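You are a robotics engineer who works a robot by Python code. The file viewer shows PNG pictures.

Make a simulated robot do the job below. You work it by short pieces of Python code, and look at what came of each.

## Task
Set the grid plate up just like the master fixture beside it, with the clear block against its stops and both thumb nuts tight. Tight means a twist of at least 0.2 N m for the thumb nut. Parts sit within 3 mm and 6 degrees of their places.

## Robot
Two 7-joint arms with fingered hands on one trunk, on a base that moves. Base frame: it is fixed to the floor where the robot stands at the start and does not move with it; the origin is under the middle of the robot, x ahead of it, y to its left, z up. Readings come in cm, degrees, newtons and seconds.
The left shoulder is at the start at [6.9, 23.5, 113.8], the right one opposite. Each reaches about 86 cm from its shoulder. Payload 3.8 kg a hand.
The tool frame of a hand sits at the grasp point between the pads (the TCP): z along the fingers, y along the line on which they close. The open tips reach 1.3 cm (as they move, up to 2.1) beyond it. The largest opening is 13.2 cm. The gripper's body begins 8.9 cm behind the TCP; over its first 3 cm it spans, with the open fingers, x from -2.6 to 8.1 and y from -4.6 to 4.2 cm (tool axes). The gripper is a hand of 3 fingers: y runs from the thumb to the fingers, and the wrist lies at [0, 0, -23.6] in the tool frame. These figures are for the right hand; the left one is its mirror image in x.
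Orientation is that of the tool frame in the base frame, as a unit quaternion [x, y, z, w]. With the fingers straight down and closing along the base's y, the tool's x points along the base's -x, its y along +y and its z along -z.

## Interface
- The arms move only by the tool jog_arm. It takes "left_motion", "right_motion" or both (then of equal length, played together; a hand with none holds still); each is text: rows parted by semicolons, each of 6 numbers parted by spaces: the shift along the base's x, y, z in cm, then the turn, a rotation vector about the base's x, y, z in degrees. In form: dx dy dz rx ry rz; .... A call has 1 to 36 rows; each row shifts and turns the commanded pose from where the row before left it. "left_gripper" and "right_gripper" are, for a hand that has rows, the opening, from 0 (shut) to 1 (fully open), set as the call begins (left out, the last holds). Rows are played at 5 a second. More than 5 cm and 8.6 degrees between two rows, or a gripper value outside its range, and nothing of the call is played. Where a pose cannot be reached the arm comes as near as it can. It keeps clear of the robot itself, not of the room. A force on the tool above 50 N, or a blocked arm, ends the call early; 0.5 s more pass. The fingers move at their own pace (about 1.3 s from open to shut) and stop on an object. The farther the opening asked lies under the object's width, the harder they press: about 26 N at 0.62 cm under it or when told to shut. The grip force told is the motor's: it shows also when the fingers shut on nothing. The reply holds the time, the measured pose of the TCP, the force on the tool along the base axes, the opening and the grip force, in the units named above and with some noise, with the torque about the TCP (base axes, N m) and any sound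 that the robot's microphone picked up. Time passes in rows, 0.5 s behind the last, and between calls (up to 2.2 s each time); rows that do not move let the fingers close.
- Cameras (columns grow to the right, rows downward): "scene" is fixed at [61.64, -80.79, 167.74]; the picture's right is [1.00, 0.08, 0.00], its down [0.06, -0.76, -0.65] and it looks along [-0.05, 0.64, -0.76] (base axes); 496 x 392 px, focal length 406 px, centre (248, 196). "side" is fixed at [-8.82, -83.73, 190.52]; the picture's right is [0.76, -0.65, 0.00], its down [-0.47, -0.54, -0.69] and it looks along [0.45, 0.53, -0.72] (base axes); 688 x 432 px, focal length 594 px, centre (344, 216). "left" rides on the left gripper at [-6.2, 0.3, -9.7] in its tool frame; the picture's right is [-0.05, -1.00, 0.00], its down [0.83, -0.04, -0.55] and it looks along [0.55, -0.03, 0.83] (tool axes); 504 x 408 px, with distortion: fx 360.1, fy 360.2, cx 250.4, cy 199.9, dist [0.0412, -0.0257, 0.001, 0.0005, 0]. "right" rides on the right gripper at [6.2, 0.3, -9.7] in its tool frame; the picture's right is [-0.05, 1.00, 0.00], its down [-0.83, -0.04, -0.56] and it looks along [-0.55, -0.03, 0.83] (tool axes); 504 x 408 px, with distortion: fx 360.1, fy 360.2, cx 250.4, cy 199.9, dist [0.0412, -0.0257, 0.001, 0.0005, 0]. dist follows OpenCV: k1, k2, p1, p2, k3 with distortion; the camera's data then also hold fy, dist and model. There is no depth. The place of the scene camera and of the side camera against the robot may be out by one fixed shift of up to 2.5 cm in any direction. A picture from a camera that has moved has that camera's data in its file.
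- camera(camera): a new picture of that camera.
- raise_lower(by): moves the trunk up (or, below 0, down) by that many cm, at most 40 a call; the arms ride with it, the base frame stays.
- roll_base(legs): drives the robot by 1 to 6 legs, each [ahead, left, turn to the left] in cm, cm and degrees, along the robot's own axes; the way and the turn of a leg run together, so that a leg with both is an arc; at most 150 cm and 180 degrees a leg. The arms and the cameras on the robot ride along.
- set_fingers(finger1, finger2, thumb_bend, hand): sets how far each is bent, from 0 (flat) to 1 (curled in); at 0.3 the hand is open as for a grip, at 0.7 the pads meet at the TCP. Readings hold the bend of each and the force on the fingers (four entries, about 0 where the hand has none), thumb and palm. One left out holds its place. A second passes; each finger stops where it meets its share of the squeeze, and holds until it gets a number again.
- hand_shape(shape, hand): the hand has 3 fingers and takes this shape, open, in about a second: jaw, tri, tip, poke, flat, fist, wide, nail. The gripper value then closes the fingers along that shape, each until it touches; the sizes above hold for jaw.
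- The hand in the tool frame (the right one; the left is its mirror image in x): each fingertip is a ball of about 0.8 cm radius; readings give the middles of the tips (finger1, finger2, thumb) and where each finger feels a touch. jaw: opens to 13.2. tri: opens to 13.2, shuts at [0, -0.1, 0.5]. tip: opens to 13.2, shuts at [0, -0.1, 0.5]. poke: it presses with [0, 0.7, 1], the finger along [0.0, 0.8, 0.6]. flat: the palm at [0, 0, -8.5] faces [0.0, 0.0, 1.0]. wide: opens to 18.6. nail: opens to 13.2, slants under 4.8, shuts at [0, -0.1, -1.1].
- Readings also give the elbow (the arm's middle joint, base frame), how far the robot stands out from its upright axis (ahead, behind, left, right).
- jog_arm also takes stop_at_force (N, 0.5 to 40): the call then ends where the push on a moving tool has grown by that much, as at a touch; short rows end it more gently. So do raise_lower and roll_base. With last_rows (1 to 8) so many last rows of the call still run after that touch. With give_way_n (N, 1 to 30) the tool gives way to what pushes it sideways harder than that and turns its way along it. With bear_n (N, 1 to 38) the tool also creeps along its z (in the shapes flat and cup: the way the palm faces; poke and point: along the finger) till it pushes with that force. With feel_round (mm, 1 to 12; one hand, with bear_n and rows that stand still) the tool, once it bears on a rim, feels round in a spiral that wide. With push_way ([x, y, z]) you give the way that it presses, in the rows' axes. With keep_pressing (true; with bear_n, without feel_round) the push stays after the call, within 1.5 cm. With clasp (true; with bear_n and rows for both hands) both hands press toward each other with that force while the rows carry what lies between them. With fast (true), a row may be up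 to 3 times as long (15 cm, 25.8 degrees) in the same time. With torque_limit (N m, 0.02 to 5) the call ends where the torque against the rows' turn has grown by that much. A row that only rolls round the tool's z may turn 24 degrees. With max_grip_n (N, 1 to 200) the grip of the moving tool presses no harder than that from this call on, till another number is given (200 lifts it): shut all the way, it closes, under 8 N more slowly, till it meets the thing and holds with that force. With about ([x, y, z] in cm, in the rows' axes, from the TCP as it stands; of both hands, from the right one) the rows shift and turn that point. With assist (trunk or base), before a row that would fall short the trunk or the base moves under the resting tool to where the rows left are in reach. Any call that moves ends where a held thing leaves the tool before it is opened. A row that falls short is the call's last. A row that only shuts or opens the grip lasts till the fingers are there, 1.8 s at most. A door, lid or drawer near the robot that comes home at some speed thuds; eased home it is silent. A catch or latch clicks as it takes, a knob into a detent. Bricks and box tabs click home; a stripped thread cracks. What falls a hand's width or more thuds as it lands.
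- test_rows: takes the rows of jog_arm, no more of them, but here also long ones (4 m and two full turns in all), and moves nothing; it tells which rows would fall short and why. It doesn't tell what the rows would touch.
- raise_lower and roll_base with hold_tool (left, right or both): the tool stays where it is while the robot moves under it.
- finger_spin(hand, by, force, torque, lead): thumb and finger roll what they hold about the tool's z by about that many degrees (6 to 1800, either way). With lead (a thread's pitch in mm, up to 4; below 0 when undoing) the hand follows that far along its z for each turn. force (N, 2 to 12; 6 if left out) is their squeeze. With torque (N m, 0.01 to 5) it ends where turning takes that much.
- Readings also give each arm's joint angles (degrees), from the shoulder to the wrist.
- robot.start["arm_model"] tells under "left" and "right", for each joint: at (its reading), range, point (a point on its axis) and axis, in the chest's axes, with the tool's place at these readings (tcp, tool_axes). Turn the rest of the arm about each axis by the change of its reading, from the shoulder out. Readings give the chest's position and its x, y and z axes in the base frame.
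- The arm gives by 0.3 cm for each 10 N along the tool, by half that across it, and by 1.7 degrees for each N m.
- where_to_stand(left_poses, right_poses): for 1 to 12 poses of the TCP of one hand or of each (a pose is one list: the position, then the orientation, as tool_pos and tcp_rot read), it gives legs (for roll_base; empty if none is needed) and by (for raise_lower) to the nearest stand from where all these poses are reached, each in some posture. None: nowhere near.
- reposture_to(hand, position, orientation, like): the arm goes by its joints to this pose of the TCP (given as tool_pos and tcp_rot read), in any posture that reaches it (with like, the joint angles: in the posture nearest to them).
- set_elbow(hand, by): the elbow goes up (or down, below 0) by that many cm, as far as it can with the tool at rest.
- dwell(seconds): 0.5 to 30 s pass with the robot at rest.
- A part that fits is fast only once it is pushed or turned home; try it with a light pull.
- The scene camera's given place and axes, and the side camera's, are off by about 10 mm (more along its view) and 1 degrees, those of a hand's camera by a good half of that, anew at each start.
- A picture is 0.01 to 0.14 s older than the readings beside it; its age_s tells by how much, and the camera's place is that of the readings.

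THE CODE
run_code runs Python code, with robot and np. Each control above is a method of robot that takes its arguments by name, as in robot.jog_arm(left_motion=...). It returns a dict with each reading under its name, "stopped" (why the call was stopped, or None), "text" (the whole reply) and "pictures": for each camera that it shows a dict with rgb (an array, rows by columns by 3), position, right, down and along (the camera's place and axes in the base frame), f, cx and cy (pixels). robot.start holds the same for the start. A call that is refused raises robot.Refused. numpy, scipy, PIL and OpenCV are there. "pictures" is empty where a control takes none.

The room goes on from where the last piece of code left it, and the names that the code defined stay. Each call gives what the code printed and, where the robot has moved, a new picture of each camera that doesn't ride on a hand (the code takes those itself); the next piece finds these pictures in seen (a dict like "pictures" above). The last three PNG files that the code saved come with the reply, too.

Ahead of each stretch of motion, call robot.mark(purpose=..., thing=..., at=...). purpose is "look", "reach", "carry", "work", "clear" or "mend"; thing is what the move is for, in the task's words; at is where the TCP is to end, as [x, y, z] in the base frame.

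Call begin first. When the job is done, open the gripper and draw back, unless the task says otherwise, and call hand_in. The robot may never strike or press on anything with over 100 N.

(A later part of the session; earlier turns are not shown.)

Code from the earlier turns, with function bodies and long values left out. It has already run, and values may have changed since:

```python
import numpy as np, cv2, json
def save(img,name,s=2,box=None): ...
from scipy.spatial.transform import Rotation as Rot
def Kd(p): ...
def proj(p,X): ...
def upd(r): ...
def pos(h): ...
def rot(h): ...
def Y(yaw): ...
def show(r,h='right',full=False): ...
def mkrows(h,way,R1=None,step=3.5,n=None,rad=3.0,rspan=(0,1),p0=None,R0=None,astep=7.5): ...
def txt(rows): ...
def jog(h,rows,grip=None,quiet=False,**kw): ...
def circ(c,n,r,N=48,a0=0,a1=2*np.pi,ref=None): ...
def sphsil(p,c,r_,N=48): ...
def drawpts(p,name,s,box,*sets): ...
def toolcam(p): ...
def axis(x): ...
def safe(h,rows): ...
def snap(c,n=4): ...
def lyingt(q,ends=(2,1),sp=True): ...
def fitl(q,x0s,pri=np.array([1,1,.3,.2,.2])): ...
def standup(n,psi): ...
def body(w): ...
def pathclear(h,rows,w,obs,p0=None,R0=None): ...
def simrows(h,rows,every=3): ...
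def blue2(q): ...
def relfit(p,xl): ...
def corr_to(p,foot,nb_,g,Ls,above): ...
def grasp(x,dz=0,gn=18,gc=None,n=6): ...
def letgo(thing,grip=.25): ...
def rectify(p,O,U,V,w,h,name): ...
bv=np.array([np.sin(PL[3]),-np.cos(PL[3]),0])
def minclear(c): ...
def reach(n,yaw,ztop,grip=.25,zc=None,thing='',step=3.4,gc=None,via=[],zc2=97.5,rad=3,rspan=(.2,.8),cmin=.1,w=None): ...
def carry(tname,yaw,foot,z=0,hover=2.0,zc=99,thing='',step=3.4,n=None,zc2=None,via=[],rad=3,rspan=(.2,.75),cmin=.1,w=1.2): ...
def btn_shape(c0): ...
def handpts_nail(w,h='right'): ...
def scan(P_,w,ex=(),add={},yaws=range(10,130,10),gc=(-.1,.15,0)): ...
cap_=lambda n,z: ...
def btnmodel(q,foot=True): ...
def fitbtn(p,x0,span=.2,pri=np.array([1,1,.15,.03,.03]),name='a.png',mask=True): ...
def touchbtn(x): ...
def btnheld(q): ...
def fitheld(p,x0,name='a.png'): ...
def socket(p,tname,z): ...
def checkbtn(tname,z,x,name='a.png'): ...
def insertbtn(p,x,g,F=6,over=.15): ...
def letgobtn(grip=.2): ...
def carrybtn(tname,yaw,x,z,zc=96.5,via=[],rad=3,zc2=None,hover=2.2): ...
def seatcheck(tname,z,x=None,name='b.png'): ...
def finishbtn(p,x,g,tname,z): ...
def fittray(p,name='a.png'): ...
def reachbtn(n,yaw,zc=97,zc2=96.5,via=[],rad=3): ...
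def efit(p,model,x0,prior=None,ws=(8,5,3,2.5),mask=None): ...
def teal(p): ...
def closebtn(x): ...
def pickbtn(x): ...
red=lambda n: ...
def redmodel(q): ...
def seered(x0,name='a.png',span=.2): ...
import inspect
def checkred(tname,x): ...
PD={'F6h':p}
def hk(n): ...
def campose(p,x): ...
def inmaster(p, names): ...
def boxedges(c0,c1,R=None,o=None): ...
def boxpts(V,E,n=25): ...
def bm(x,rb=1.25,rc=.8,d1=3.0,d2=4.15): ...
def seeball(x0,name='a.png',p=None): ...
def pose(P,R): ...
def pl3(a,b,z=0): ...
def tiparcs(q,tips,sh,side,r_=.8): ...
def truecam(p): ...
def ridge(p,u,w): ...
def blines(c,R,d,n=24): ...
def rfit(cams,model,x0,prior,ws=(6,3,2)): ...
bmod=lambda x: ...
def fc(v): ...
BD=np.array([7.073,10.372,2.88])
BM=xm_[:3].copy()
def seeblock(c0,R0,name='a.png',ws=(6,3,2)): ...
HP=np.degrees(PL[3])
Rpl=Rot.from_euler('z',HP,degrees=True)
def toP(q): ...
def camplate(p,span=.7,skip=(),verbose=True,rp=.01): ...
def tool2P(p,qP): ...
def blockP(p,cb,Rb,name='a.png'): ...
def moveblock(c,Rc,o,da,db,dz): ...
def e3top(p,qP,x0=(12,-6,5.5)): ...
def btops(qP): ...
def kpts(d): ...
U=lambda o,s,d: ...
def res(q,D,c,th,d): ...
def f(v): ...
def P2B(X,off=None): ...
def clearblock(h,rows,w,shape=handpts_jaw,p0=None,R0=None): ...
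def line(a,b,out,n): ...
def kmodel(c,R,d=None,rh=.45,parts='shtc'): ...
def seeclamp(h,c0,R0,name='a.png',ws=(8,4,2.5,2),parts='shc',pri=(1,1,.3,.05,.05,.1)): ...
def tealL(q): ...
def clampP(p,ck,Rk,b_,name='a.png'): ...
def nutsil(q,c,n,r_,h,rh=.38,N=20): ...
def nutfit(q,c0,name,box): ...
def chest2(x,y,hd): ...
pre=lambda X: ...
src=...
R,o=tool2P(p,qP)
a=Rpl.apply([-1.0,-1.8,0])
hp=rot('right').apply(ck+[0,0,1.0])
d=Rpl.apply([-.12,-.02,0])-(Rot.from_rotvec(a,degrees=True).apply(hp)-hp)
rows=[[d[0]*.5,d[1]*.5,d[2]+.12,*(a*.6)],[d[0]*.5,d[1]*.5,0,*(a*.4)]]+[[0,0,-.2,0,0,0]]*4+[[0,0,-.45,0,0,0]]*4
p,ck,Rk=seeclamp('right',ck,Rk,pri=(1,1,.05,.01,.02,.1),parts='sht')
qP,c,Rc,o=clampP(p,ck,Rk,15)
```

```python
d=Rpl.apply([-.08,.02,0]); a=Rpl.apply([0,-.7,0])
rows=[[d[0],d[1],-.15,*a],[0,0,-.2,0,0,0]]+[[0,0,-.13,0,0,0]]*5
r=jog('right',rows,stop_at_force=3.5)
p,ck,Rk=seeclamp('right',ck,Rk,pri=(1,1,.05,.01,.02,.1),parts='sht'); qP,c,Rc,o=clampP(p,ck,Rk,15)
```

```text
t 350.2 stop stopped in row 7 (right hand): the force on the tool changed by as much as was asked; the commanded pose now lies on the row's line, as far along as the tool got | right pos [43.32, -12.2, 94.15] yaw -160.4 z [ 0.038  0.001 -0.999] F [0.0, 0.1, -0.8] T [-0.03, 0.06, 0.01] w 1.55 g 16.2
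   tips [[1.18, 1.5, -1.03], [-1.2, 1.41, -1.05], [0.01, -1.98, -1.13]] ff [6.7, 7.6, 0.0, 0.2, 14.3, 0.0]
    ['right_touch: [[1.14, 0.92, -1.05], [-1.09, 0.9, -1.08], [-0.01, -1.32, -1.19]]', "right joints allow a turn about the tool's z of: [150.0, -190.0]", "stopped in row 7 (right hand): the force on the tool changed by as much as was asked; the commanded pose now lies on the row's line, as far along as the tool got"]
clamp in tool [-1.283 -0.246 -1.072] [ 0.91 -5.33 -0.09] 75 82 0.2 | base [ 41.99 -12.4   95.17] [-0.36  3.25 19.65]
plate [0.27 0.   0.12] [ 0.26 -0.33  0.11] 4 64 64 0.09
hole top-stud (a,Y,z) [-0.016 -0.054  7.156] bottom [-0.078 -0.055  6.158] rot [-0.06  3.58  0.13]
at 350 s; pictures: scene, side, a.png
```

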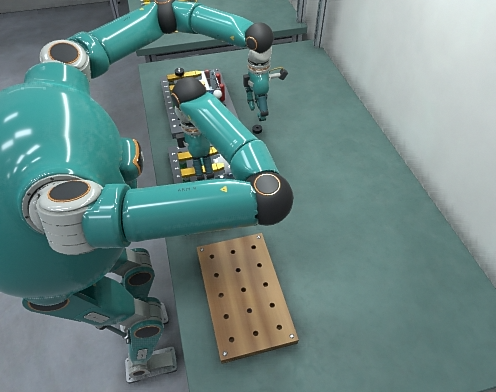

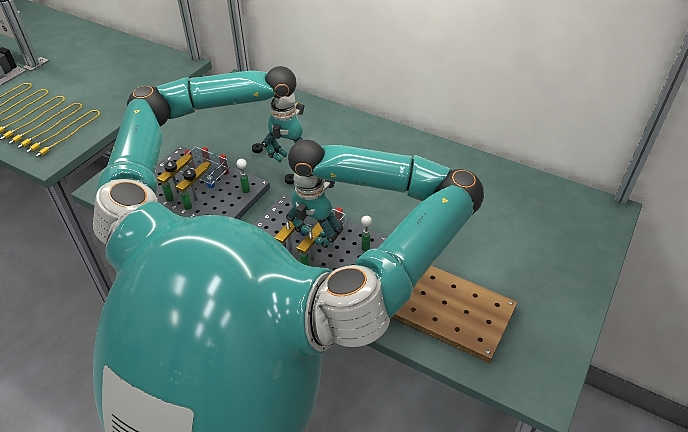

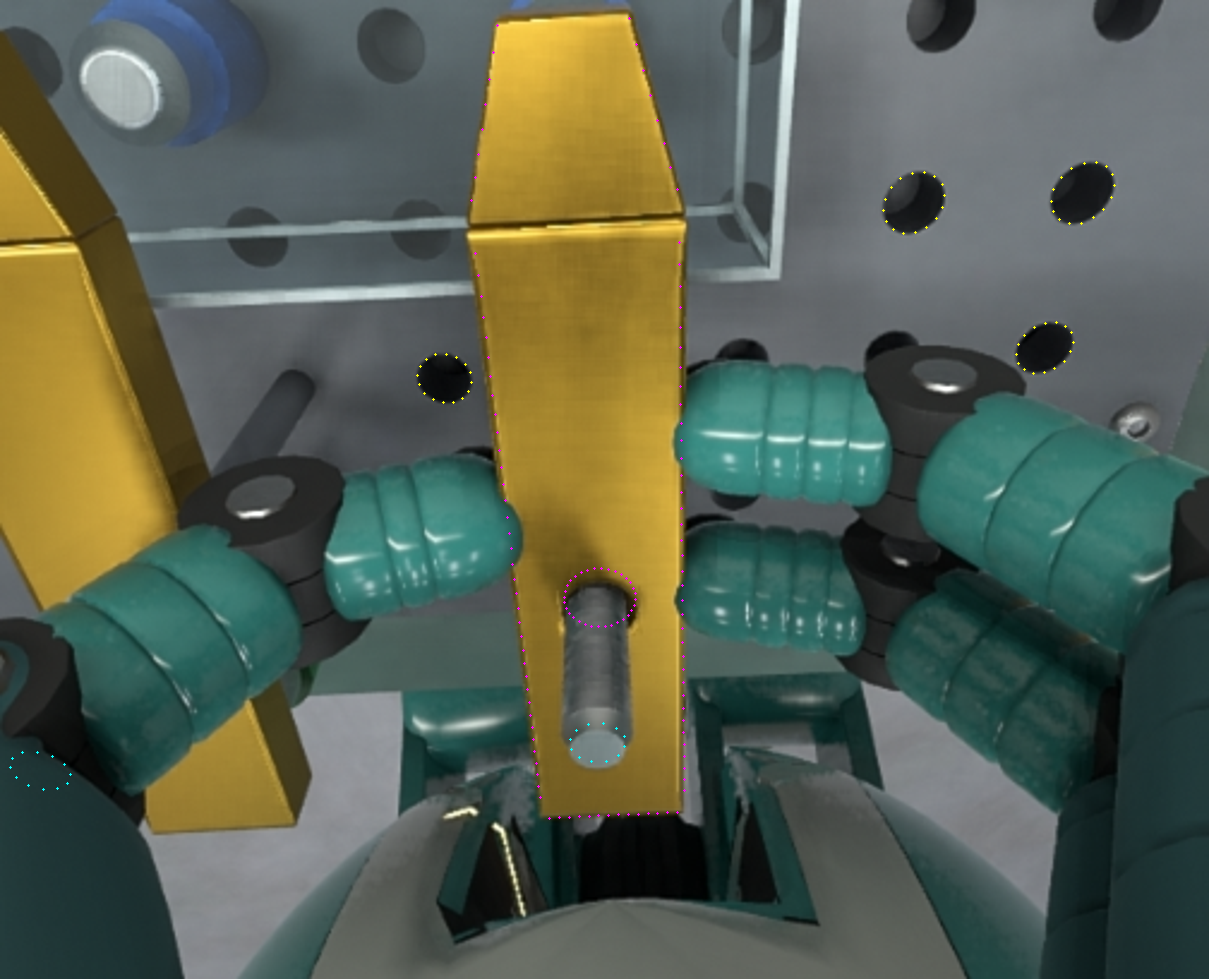

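```python
robot.mark(purpose='clear',thing='clamp',at=pos('right').round(2).tolist())
r=jog('right',np.zeros((2,6)),grip=.193)
p=snap('right'); PD['k2o']=p
def state(p,name='a.png',which=(9,15),blk=True,skip=()):
    qP=camplate(p,skip=skip); m=teal(p) if p['cam']=='right' else tealL(p); U=[]
    for b_ in which:
        try:
            v,I=efit(qP,lambda v:kmodel(np.r_[v[:2],7.33],Rot.from_euler('z',v[2]),parts='sh'),[3.01,-b_,0],prior=np.array([.3,.3,.05]),ws=(5,3,2),mask=m)
            print('clamp b=%d'%b_,(v[:2]-[3,-b_]).round(3),'deg %.2f'%np.degrees(v[2]),I['inl'],I['n'],I['med']); U.append(I['u'])
        except Exception as e: print('clamp',b_,e)
    if blk:
        qP.pop('_g',None); v,I=rfit([qP],lambda x:blines(np.r_[x[:2],BM[2]],Rot.from_euler('z',x[2]),BD),[BM[0]+.05,BM[1]+.05,0],np.array([.5,.5,.05]),ws=(4,2,2))
        print('block - master (a,b)',((v[:2]-BM[:2])*[1,-1]).round(3),'deg %.2f'%np.degrees(v[2]),I['inl'],I['n'],I['med']); U.append(I['u'])
    drawpts(qP,name,2.4,(0,0,504,408),np.vstack(U),qP['u']); return qP
qP=state(p)
```

```text
t 351.7 stop None | right pos [43.14, -12.22, 94.11] yaw -160.4 z [ 0.038  0.001 -0.999] F [0.7, -3.0, 1.0] T [0.08, -0.01, 0.02] w 2.4 g 0.0
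   tips [[1.19, 1.93, -1.0], [-1.16, 1.83, -1.09], [-0.06, -2.43, -1.25]] ff [0.1, 0.1, 0.0, 0.1, 2.5, 0.0]
    ['left_mean force: [-0.09, -0.08, -0.25]', 'right_mean force: [0.28, -0.84, 0.15]', 'right_touch: [-, -, [0.0, -5.36, -1.48]]', "right joints allow a turn about the tool's z of: [150.0, -190.0]"]
plate [0.09 0.1  0.07] [ 0.1  -0.28  0.14] 7 88 91 0.07
clamp b=9 [-0.1   0.13] deg 1.59 36 42 0.09
clamp b=15 [-0.106 -0.041] deg 0.40 50 65 0.41
block - master (a,b) [ 0.036 -0.064] deg -0.36 38 41 0.31
at 352 s; pictures: scene, side, a.png
```

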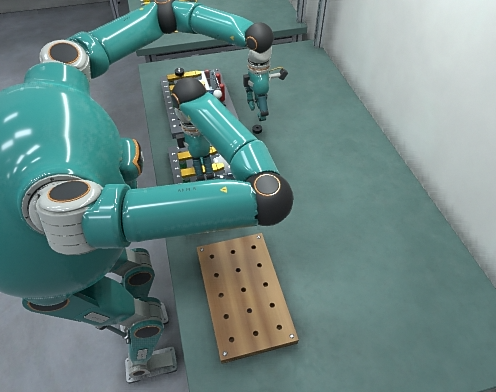

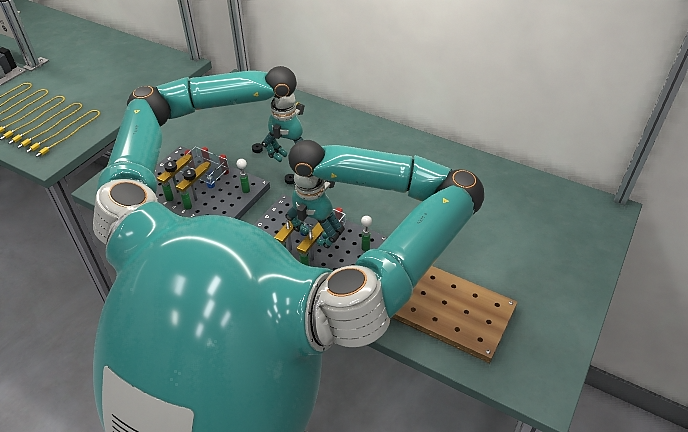

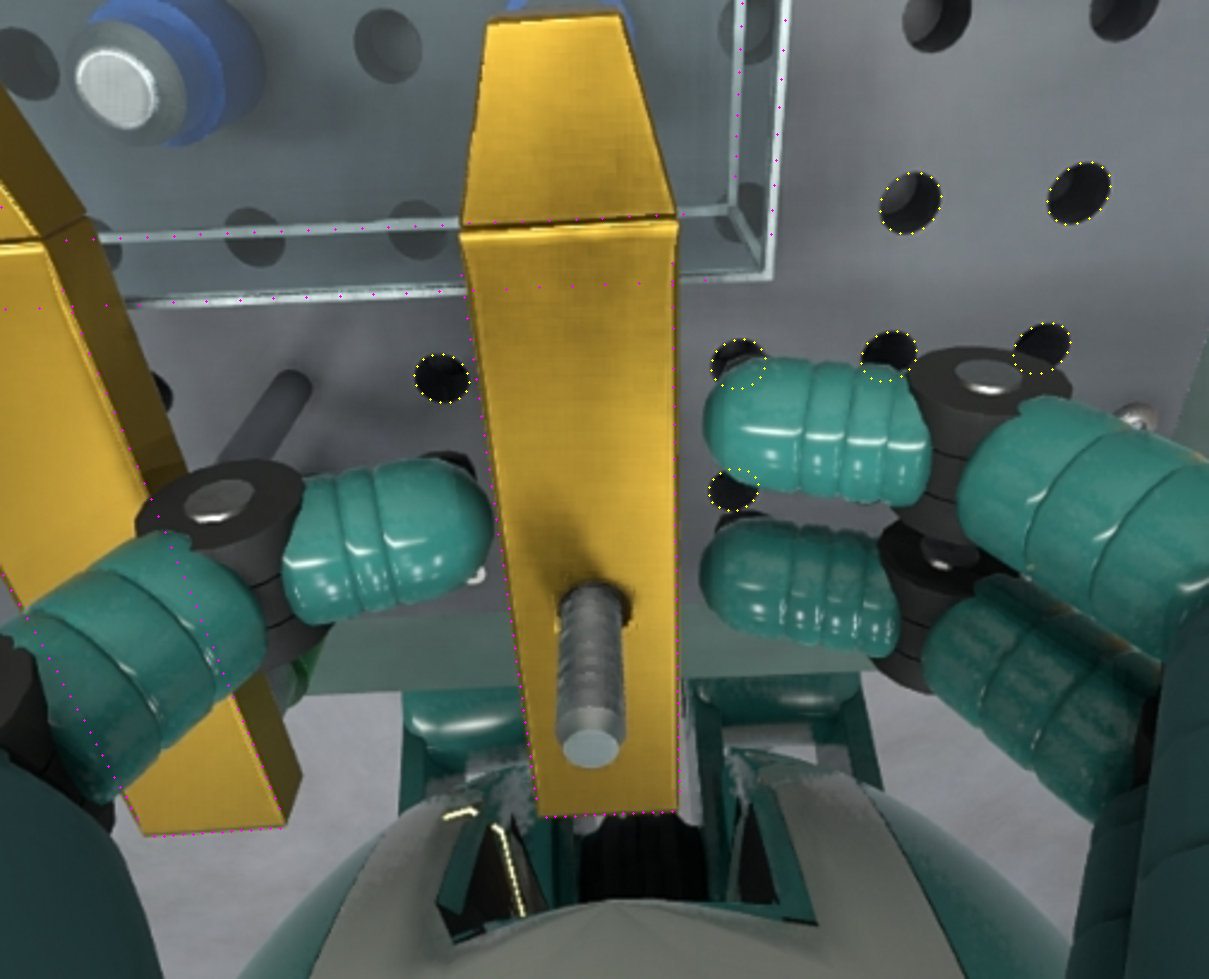

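```python
p=snap('left'); PD['n1h']=p; q=truecam(p)
def nutfit2(q,c0,n=(0,0,-1),name='a.png',free=False,pz=.02,span=.3):
    def m(v):
        nn=np.array(n,float)+([v[3],v[4],0] if free else 0); nn/=np.linalg.norm(nn); return nutsil(q,v[:3],nn,1.48,1.2,.39)
    best=None; mk=tealL(q) if q['cam']=='left' else teal(q)
    for dx in(-span,0,span):
      for dy in(-span,0,span):
        try: v,I=efit(q,m,[c0[0]+dx,c0[1]+dy,c0[2],.001,.001],prior=np.array([1,1,pz,.05,.05]),ws=(6,4,2),mask=mk)
        except Exception: continue
        if best is None or I['inl']>best[1]['inl']: best=(v,I)
    v,I=best; print('nut',v.round(3),I['inl'],I['n'],I['med']); u=I['u']; c=u.mean(0); drawpts(q,name,5,tuple(int(a) for a in(c[0]-110,c[1]-80,c[0]+110,c[1]+80)),u); return v
vn=nutfit2(q,[55.3,14.0,87.6],pz=.3); save(p['rgb'],'b.png',2)
```

```text
nut [55.53  14.09  87.862  0.001  0.001] 38 44 0.25
at 352 s; pictures: a.png, b.png
```

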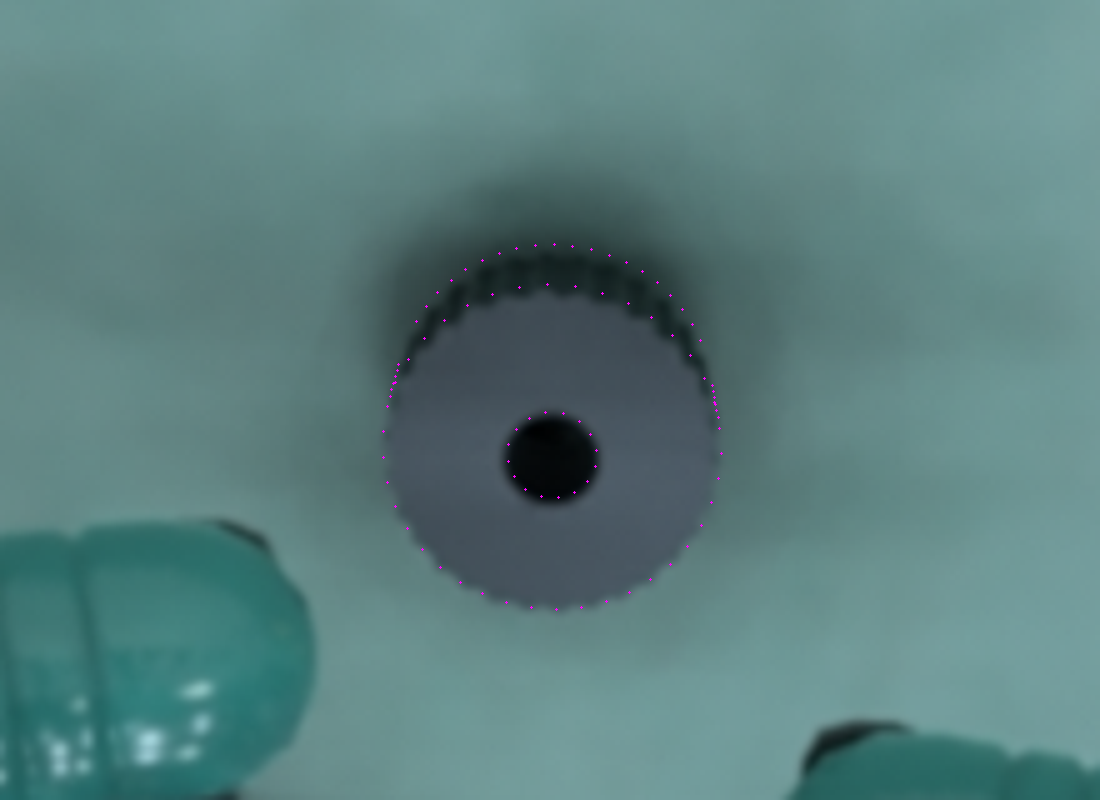

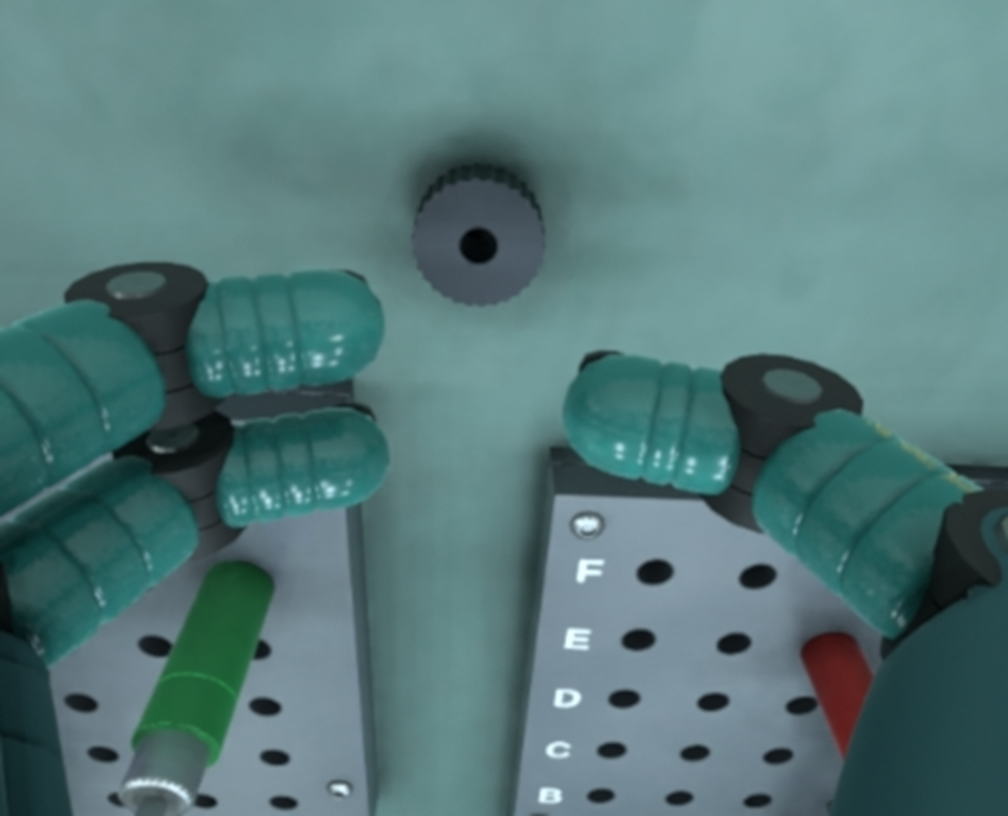

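```python
n1c=np.array([55.39,14.04,87.6])
R1=Y(19.4); g_=n1c-R1.apply([0,.06,0]); g_[2]=87.6+.12
robot.mark(purpose='reach',thing='thumb nut',at=g_.round(2).tolist())
r=upd(robot.hand_shape(shape='tip',hand='left')); show(r,'left')
n=11; p0=pos('right'); st=np.r_[bv[:2]*.05,.4]
rr=np.vstack([[[*st,0,0,0]],mkrows('right',[p0+[0,0,7],[54,-30,106],[58,-36,106]],Y(185),p0=p0+st,n=n,rad=2.5,rspan=(.3,1))])
rl=mkrows('left',[g_+[0,0,2.5],g_+[0,0,.5]],R1,n=n+1,rad=1)
print(np.linalg.norm(rr[:,:3],axis=1).round(1),clearblock('right',rr,2.4,handpts_nail))
t=robot.test_rows(left_motion=txt(rl),right_motion=txt(rr))['text']; print(t)
if t.startswith('every'):
    r=upd(robot.jog_arm(left_motion=txt(rl),right_motion=txt(rr),left_gripper=.32)); show(r,'left'); show(r,'right')
    p=snap('left'); save(p['rgb'],'a.png',2.4)
```

```text
t 352.6 stop None | left pos [55.45, 14.07, 93.05] yaw 19.8 z [ 0.007 -0.003 -1.   ] F [-0.3, -0.5, -0.4] T [-0.01, -0.01, -0.01] w 12.66 g 0.1
   tips [[-1.14, 7.33, 0.61], [1.14, 7.26, 0.59], [-0.02, -7.3, 0.47]] ff [0.0, 0.0, 0.0, 0.1, 0.0, 0.0]
    ['right_touch: [-, -, [0.01, -5.34, -1.51]]']
[0.4 1.3 2.6 3.6 3.8 3.8 3.8 3.8 3.8 3.8 2.6 1.3] 0.6B4 0.9B6 1.9B6 4.5B6 5.9E9 6.4E9 7.0E9 8.5E9 10.5E9 12.8E9 14.7E9 15.7E9
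every row is in reach
left fingertips at the last pose, as now bent (base frame): [[54.1, 21.3, 87.6], [51.9, 20.4, 87.6], [57.8, 7.1, 87.7]]
right fingertips at the last pose, as now bent (base frame): [[59.4, -37.7, 107.0], [57.0, -37.9, 107.1], [57.8, -33.5, 107.2]]
t 355.4 stop None | left pos [55.53, 14.11, 88.13] yaw 19.3 z [-0.004 -0.003 -1.   ] F [-0.1, 0.2, 0.7] T [0.0, 0.01, 0.04] w 4.26 g 0.0
   tips [[-1.12, 2.84, 0.55], [1.18, 2.87, 0.5], [0.02, -2.97, 0.47]] ff [0.0, 0.0, 0.1, 0.0, 0.0, 0.0]
    ["left joints allow a turn about the tool's z of: [130.0, -210.0]", "right joints allow a turn about the tool's z of: [190.0, -160.0]"]
t 355.4 stop None | right pos [58.25, -36.03, 106.07] yaw -174.5 z [ 0.004  0.002 -1.   ] F [0.1, 0.6, -0.8] T [0.03, -0.01, -0.03] w 2.49 g 0.0
   tips [[1.22, 2.02, -1.01], [-1.21, 2.01, -1.11], [0.04, -2.18, -1.23]] ff [0.0, 0.0, 0.0, 0.0, 0.1, 0.0]
    ["left joints allow a turn about the tool's z of: [130.0, -210.0]", "right joints allow a turn about the tool's z of: [190.0, -160.0]"]
at 355 s; pictures: scene, side, a.png
```

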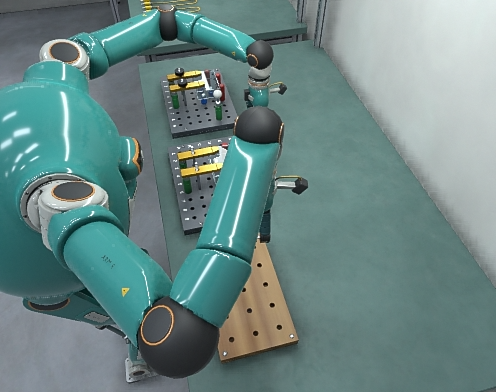

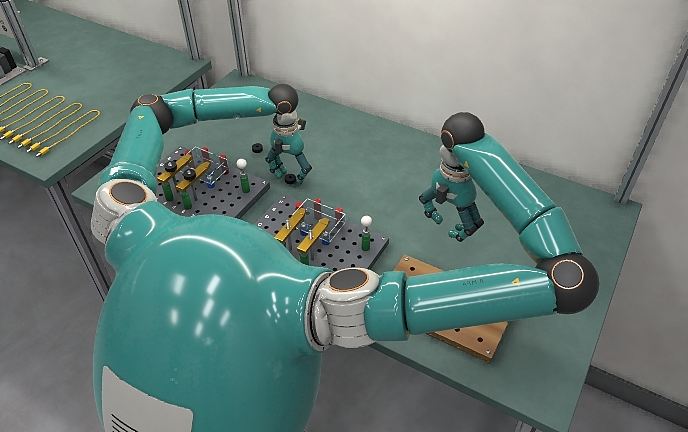

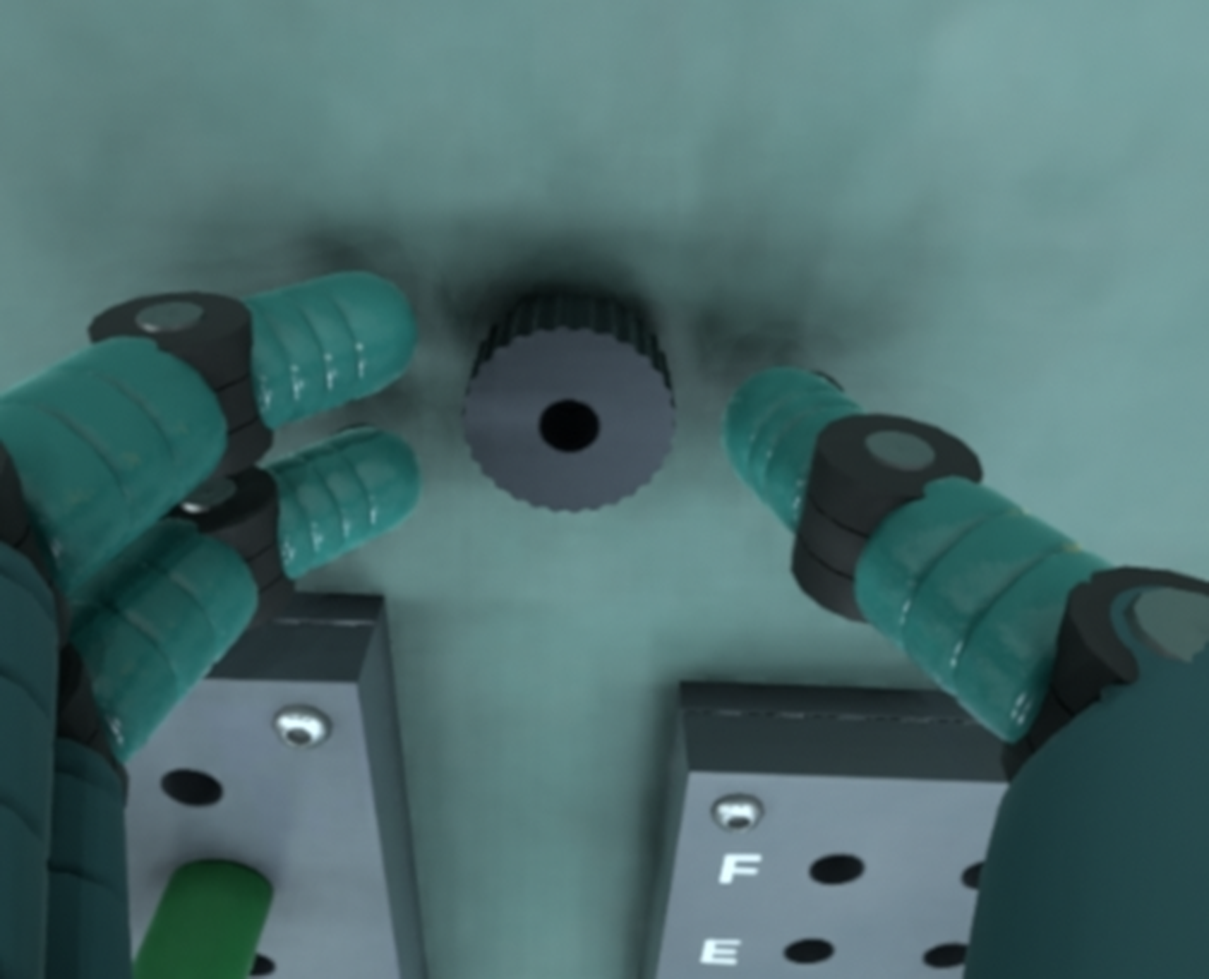

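```python
PD['n1g']=p
def fingermask(q,tips,r_=.85):
    m=np.zeros((408,504),np.uint8)
    for i,c in enumerate(tips):
        e=np.array([0,1.4,-1.6]) if i<2 else np.array([0,-.9,-1.8])
        for s in(0,.4,.8): cv2.fillPoly(m,[proj(q,sphsil(q,np.array(c)+e*s,r_+.1*s,24)[0]).round().astype(np.int32)],1)
    return m>0
def seenut(c0,p=None,n0=(0,0,1),rn=None,pz=.3,pt=.002,name='a.png',hole_=True,span=.15):
    p=snap('left') if p is None else p; q=toolcam(p); mk=fingermask(q,p['tips']); best=None; rn=RN if rn is None else rn
    m=lambda v:nutsil(q,v[:3],[v[3],v[4],1],rn,1.2,RH if hole_ else 0)
    for dx in(-span,0,span):
      for dy in(-span,0,span):
        try: v,I=efit(q,m,[c0[0]+dx,c0[1]+dy,c0[2],n0[0]+.001,n0[1]+.001],prior=np.array([1,1,pz,pt,pt]),ws=(5,3,2),mask=mk)
        except Exception: continue
        if best is None or I['inl']>best[1]['inl']: best=(v,I)
    v,I=best; print('nut in tool',v.round(3),I['inl'],I['n'],I['med']); drawpts(q,name,5,(140,90,340,250),I['u']); return p,v
RN,RH=1.48,.41
for rn in(1.45,1.48,1.5):
    _,va=seenut([0,.1,5.4],PD['n1h'],rn=rn); _,vb=seenut([.1,.05,.5],p,rn=rn)
    print(rn,(PD['n1h']['tcp']+PD['n1h']['R'].apply(va[:3])).round(2),(p['tcp']+p['R'].apply(vb[:3])).round(2))
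```

```text
nut in tool [-0.039  0.019  5.118  0.001  0.001] 79 88 0.32
nut in tool [-0.057 -0.035  0.365 -0.     0.001] 63 73 0.26
1.45 [55.51 14.09 87.93] [55.59 14.09 87.77]
nut in tool [0.067 0.021 5.386 0.001 0.001] 82 88 0.31
nut in tool [ 0.116 -0.015  0.659  0.001  0.001] 61 67 0.32
1.48 [55.42 14.05 87.66] [55.42 14.06 87.47]
nut in tool [0.13  0.024 5.552 0.001 0.001] 81 88 0.29
nut in tool [ 0.124 -0.03   0.682 -0.     0.001] 58 72 0.34
1.5 [55.36 14.03 87.5 ] [55.42 14.04 87.45]
at 355 s; pictures: a.png
```

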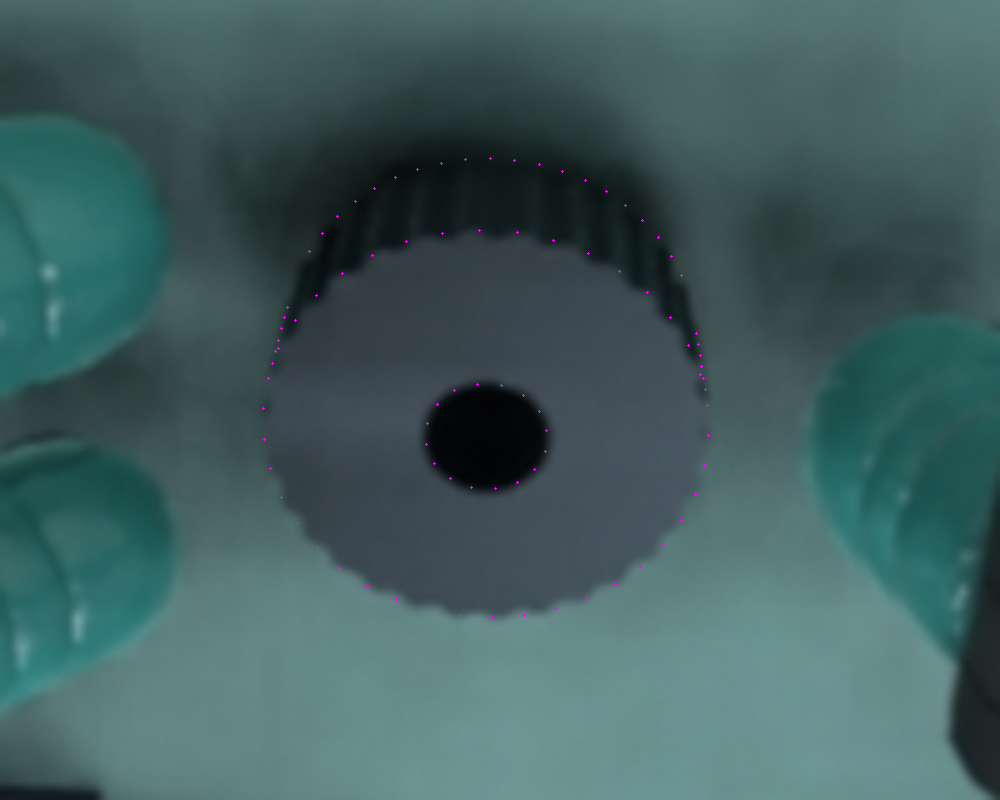

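```python
RN=1.475
d=rot('left').apply([.05,-.06,0])
r=jog('left',[[d[0],d[1],-.2,0,0,0],[0,0,-.15,0,0,0],[0,0,-.12,0,0,0]],stop_at_force=2.5)
r=jog('left',np.zeros((6,6)),grip=0,max_grip_n=12)
p,vn=seenut([0,.05,.1])
```

```text
t 356.4 stop None | left pos [55.35, 14.08, 87.73] yaw 19.3 z [-0.004 -0.003 -1.   ] F [0.3, -0.2, -0.4] T [-0.03, 0.0, 0.01] w 4.26 g 0.0
   tips [[-1.12, 2.84, 0.55], [1.18, 2.87, 0.5], [0.02, -2.97, 0.47]] ff [0.0, 0.0, 0.1, 0.1, 0.0, 0.0]
    ["left joints allow a turn about the tool's z of: [130.0, -210.0]"]
t 358.9 stop None | left pos [55.36, 14.07, 87.72] yaw 19.3 z [-0.004 -0.003 -1.   ] F [0.8, -0.4, -0.2] T [-0.02, 0.04, -0.03] w 2.16 g 10.4
   tips [[-1.2, 1.99, 0.54], [1.28, 1.84, 0.4], [0.02, -1.85, 0.39]] ff [4.1, 3.6, 0.0, 0.1, 7.5, 0.0]
    ['left_mean force: [-0.07, -0.07, 0.08]', 'left_touch: [[-0.79, 1.46, 0.46], [0.76, 1.42, 0.5], [-0.1, -1.23, 0.44]]', 'right_mean force: [-0.21, -0.12, -0.05]', "left joints allow a turn about the tool's z of: [130.0, -210.0]"]
nut in tool [-0.023  0.214  0.235  0.001  0.001] 48 50 0.32
at 359 s; pictures: scene, side, a.png
```

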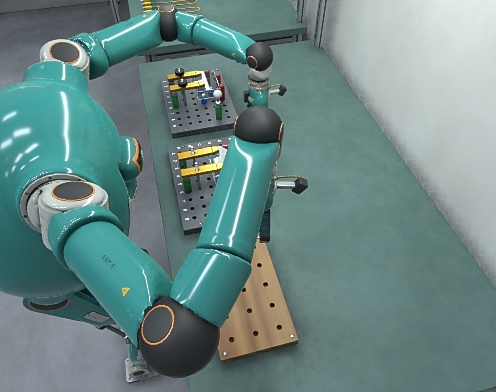

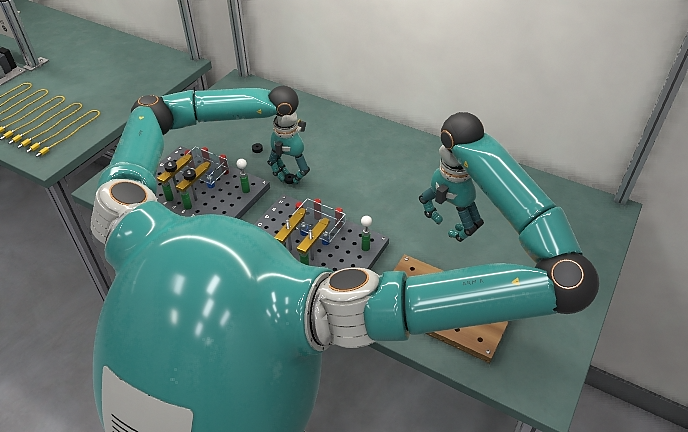

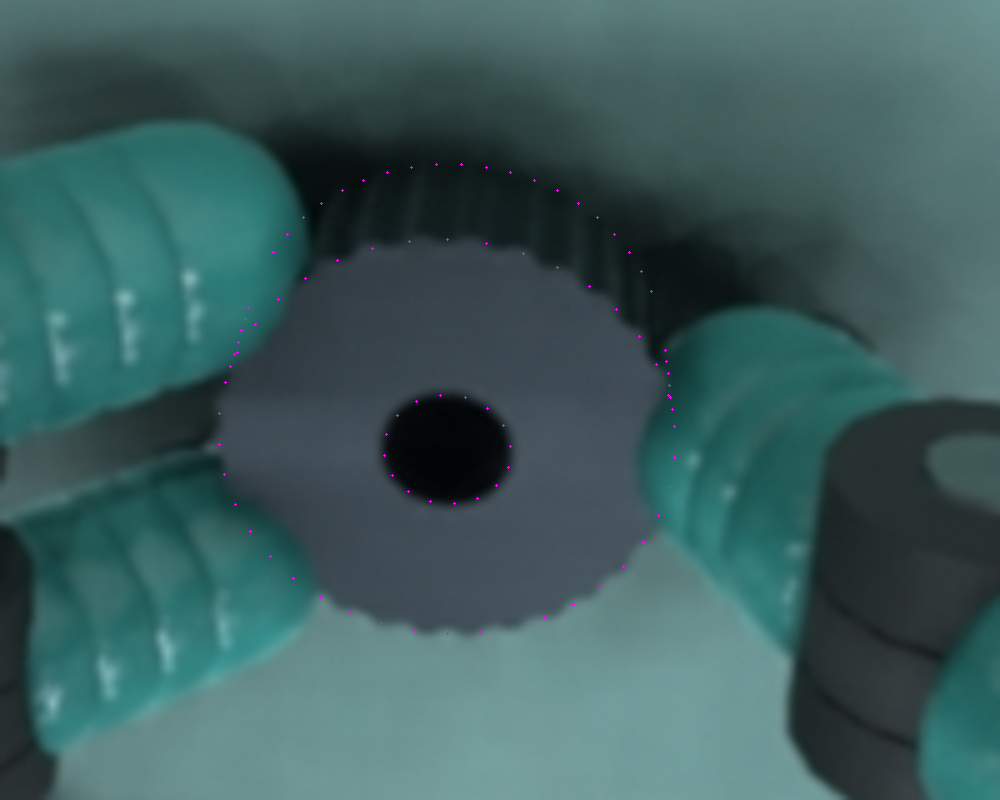

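```python
R1=Y(HP); tg=P2B([3,-9,11.85])-R1.apply(vn[:3]); p0=pos('left')
robot.mark(purpose='carry',thing='thumb nut',at=(tg-[0,0,.7]).round(2).tolist())
rows=np.vstack([[[0,0,.5,0,0,0]],mkrows('left',[p0+[0,-1,9],[48,2,101.3],tg+[0,0,1.5],tg],R1,p0=p0+[0,0,.5],rad=3.5,step=2.8)])
print(len(rows),clearblock('left',rows,2.2))
r=jog('left',safe('left',rows))
p,vn=seenut(vn,pz=.1,pt=.02)
def nutP(p,vn,b_,name='b.png'):
    qP=camplate(p); R,o=tool2P(p,qP); c=o+R.apply(vn[:3]); n=R.apply(axis(vn)); bot=c+n*1.6
    print('nut top-stud',(c-[3,-b_,0]).round(3),'bottom',(bot-[3,-b_,0]).round(3),'axis',n.round(3),'tcp',(o-[3,-b_,0]).round(3),'tool z',R.apply([0,0,1]).round(3))
    drawpts(qP,name,2.4,(0,0,504,408),qP['u'],proj(qP,np.vstack([circ([3,-b,9.58],[0,0,1],.3,12)[0] for b in(9,15)]))); return qP,c,n,o
qP,c,n,o=nutP(p,vn,9)
```

```text
16 7.1Mball 7.1Mball 7.1Mball 7.1Mball 6.7Mball 6.4Mball 6.3Mball 7.0Mball 6.0blk 5.7blk 5.9blk 6.0blk 4.6B4 3.4B4 2.7B4 2.0B4
t 362.6 stop None | left pos [40.03, -7.08, 99.95] yaw 19.2 z [-0.003  0.006 -1.   ] F [-0.1, 0.2, -0.5] T [0.0, 0.01, 0.04] w 2.13 g 12.4
   tips [[-1.18, 1.92, 0.43], [1.2, 1.93, 0.34], [0.02, -1.85, 0.39]] ff [5.5, 4.7, 0.1, 0.1, 9.8, 0.0]
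    ['left_touch: [[-0.77, 1.54, 0.52], [0.76, 1.37, 0.37], [-0.15, -1.14, 0.47]]', "left joints allow a turn about the tool's z of: [190.0, -190.0]"]
nut in tool [-0.046  0.201  0.203  0.025  0.002] 52 56 0.34
plate [ 0.15 -0.06  0.07] [-0.01 -0.04  0.01] 12 190 191 0.25
nut top-stud [ 0.026 -0.165 11.797] bottom [-0.016 -0.151 10.197] axis [-0.026  0.009 -1.   ] tcp [-0.02  -0.366 11.999] tool z [-0.002  0.006 -1.   ]
at 363 s; pictures: scene, side, a.png, b.png
```

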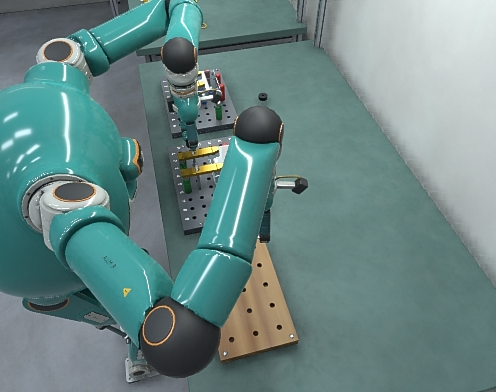

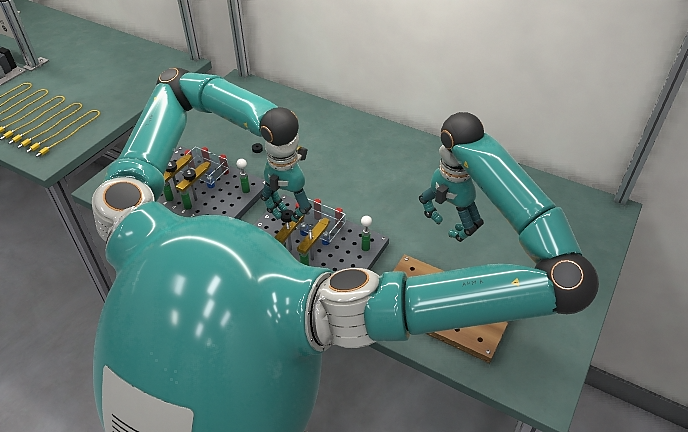

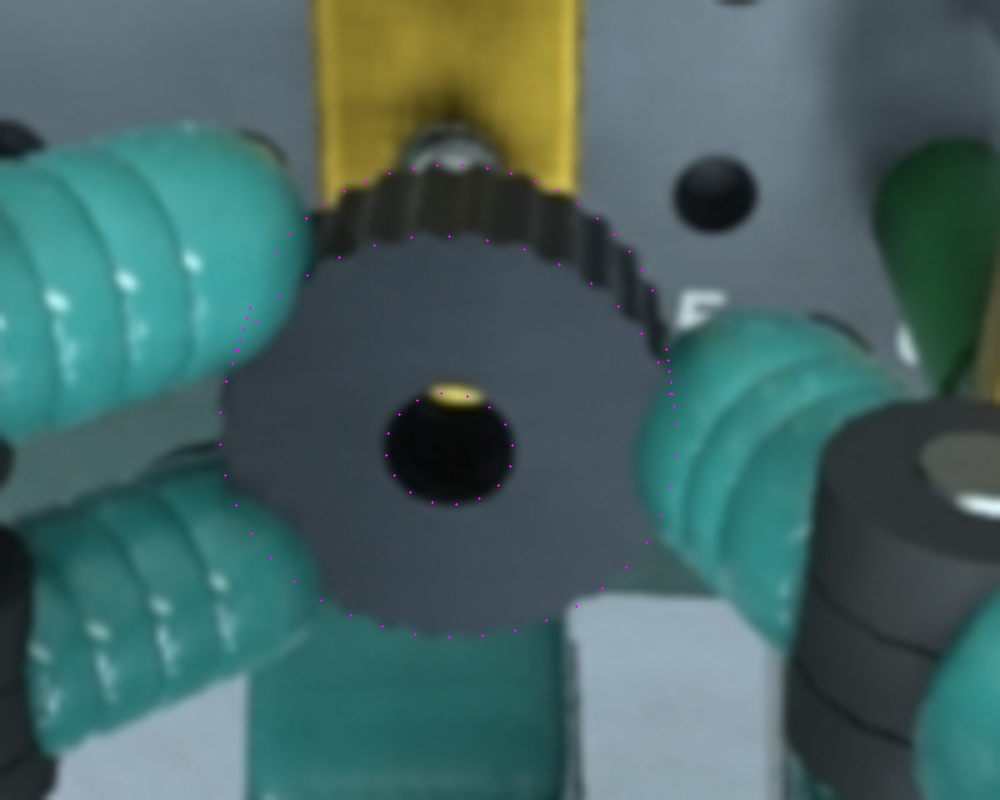

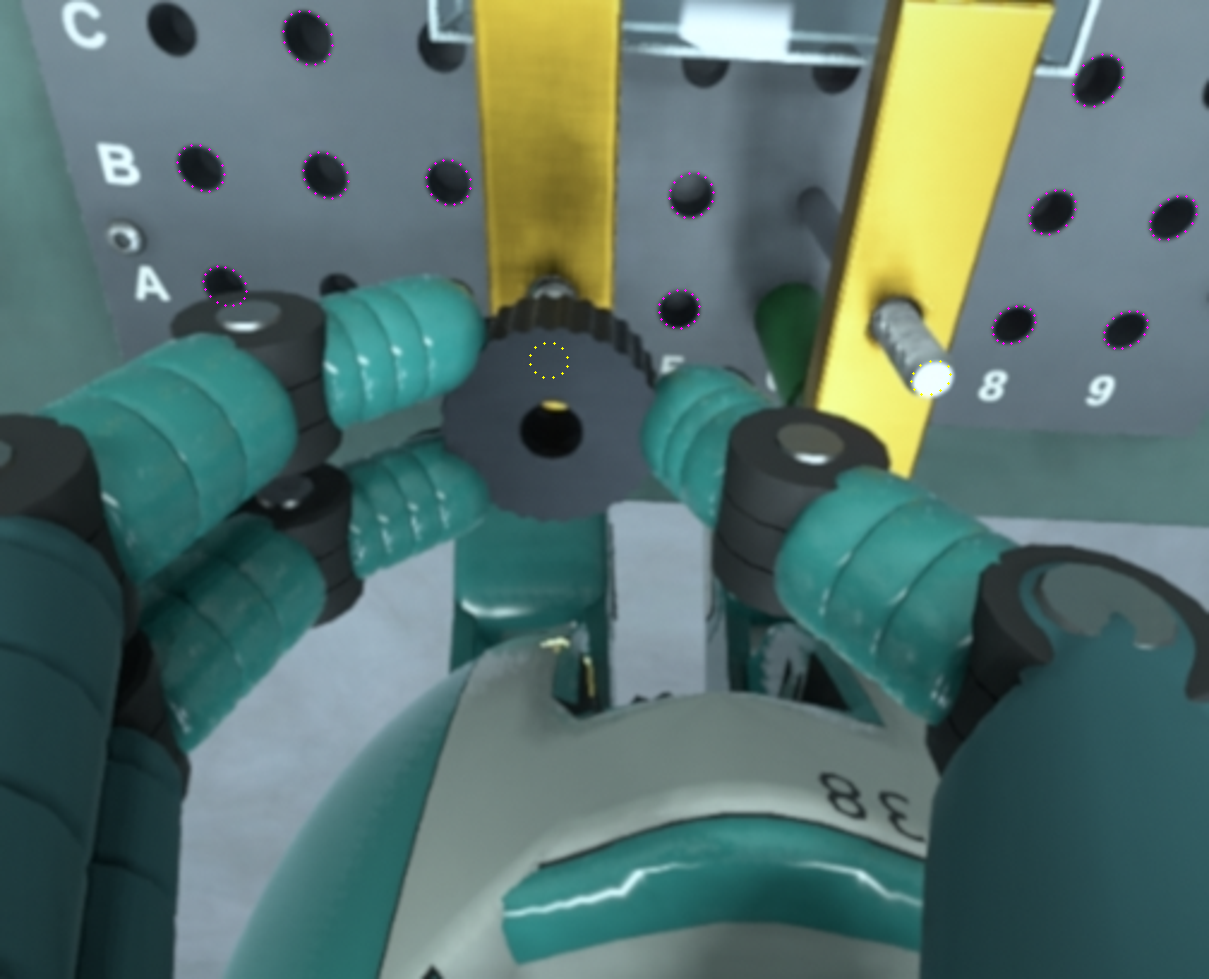

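```python
PD['n1p']=p
d=Rpl.apply([-.01,.17,0]); a=Rpl.apply([-.3,0,0])
robot.mark(purpose='work',thing='thumb nut',at=(pos('left')+d-[0,0,1.1]).round(2).tolist())
r=jog('left',[[d[0]*.7,d[1]*.7,-.15,*a],[d[0]*.3,d[1]*.3,-.2,0,0,0]]+[[0,0,-.15,0,0,0]]*8,stop_at_force=4)
p,vn=seenut(vn,pz=.1,pt=.02); qP,c,n,o=nutP(p,vn,9)
```

```text
t 365.0 stop None | left pos [40.06, -6.78, 98.51] yaw 19.3 z [ 0.009 -0.005 -1.   ] F [-0.4, 0.3, -0.4] T [0.0, 0.0, -0.01] w 2.11 g 11.9
   tips [[-1.18, 1.92, 0.43], [1.28, 1.85, 0.51], [0.02, -1.85, 0.39]] ff [6.0, 4.6, 0.1, 0.1, 10.1, 0.1]
    ['left_touch: [[-0.82, 1.51, 0.51], [0.8, 1.38, 0.44], [-0.12, -1.24, 0.38]]', "left joints allow a turn about the tool's z of: [190.0, -160.0]"]
nut in tool [-0.058  0.191  0.193  0.002 -0.   ] 48 55 0.42
plate [0.28 0.01 0.1 ] [-0.24 -0.29  0.17] 10 160 160 0.26
nut top-stud [ 0.092 -0.011 10.342] bottom [ 0.092 -0.016  8.742] axis [-0.    -0.003 -1.   ] tcp [ 0.033 -0.201 10.536] tool z [ 0.002 -0.003 -1.   ]
at 365 s; pictures: scene, side, a.png, b.png
```

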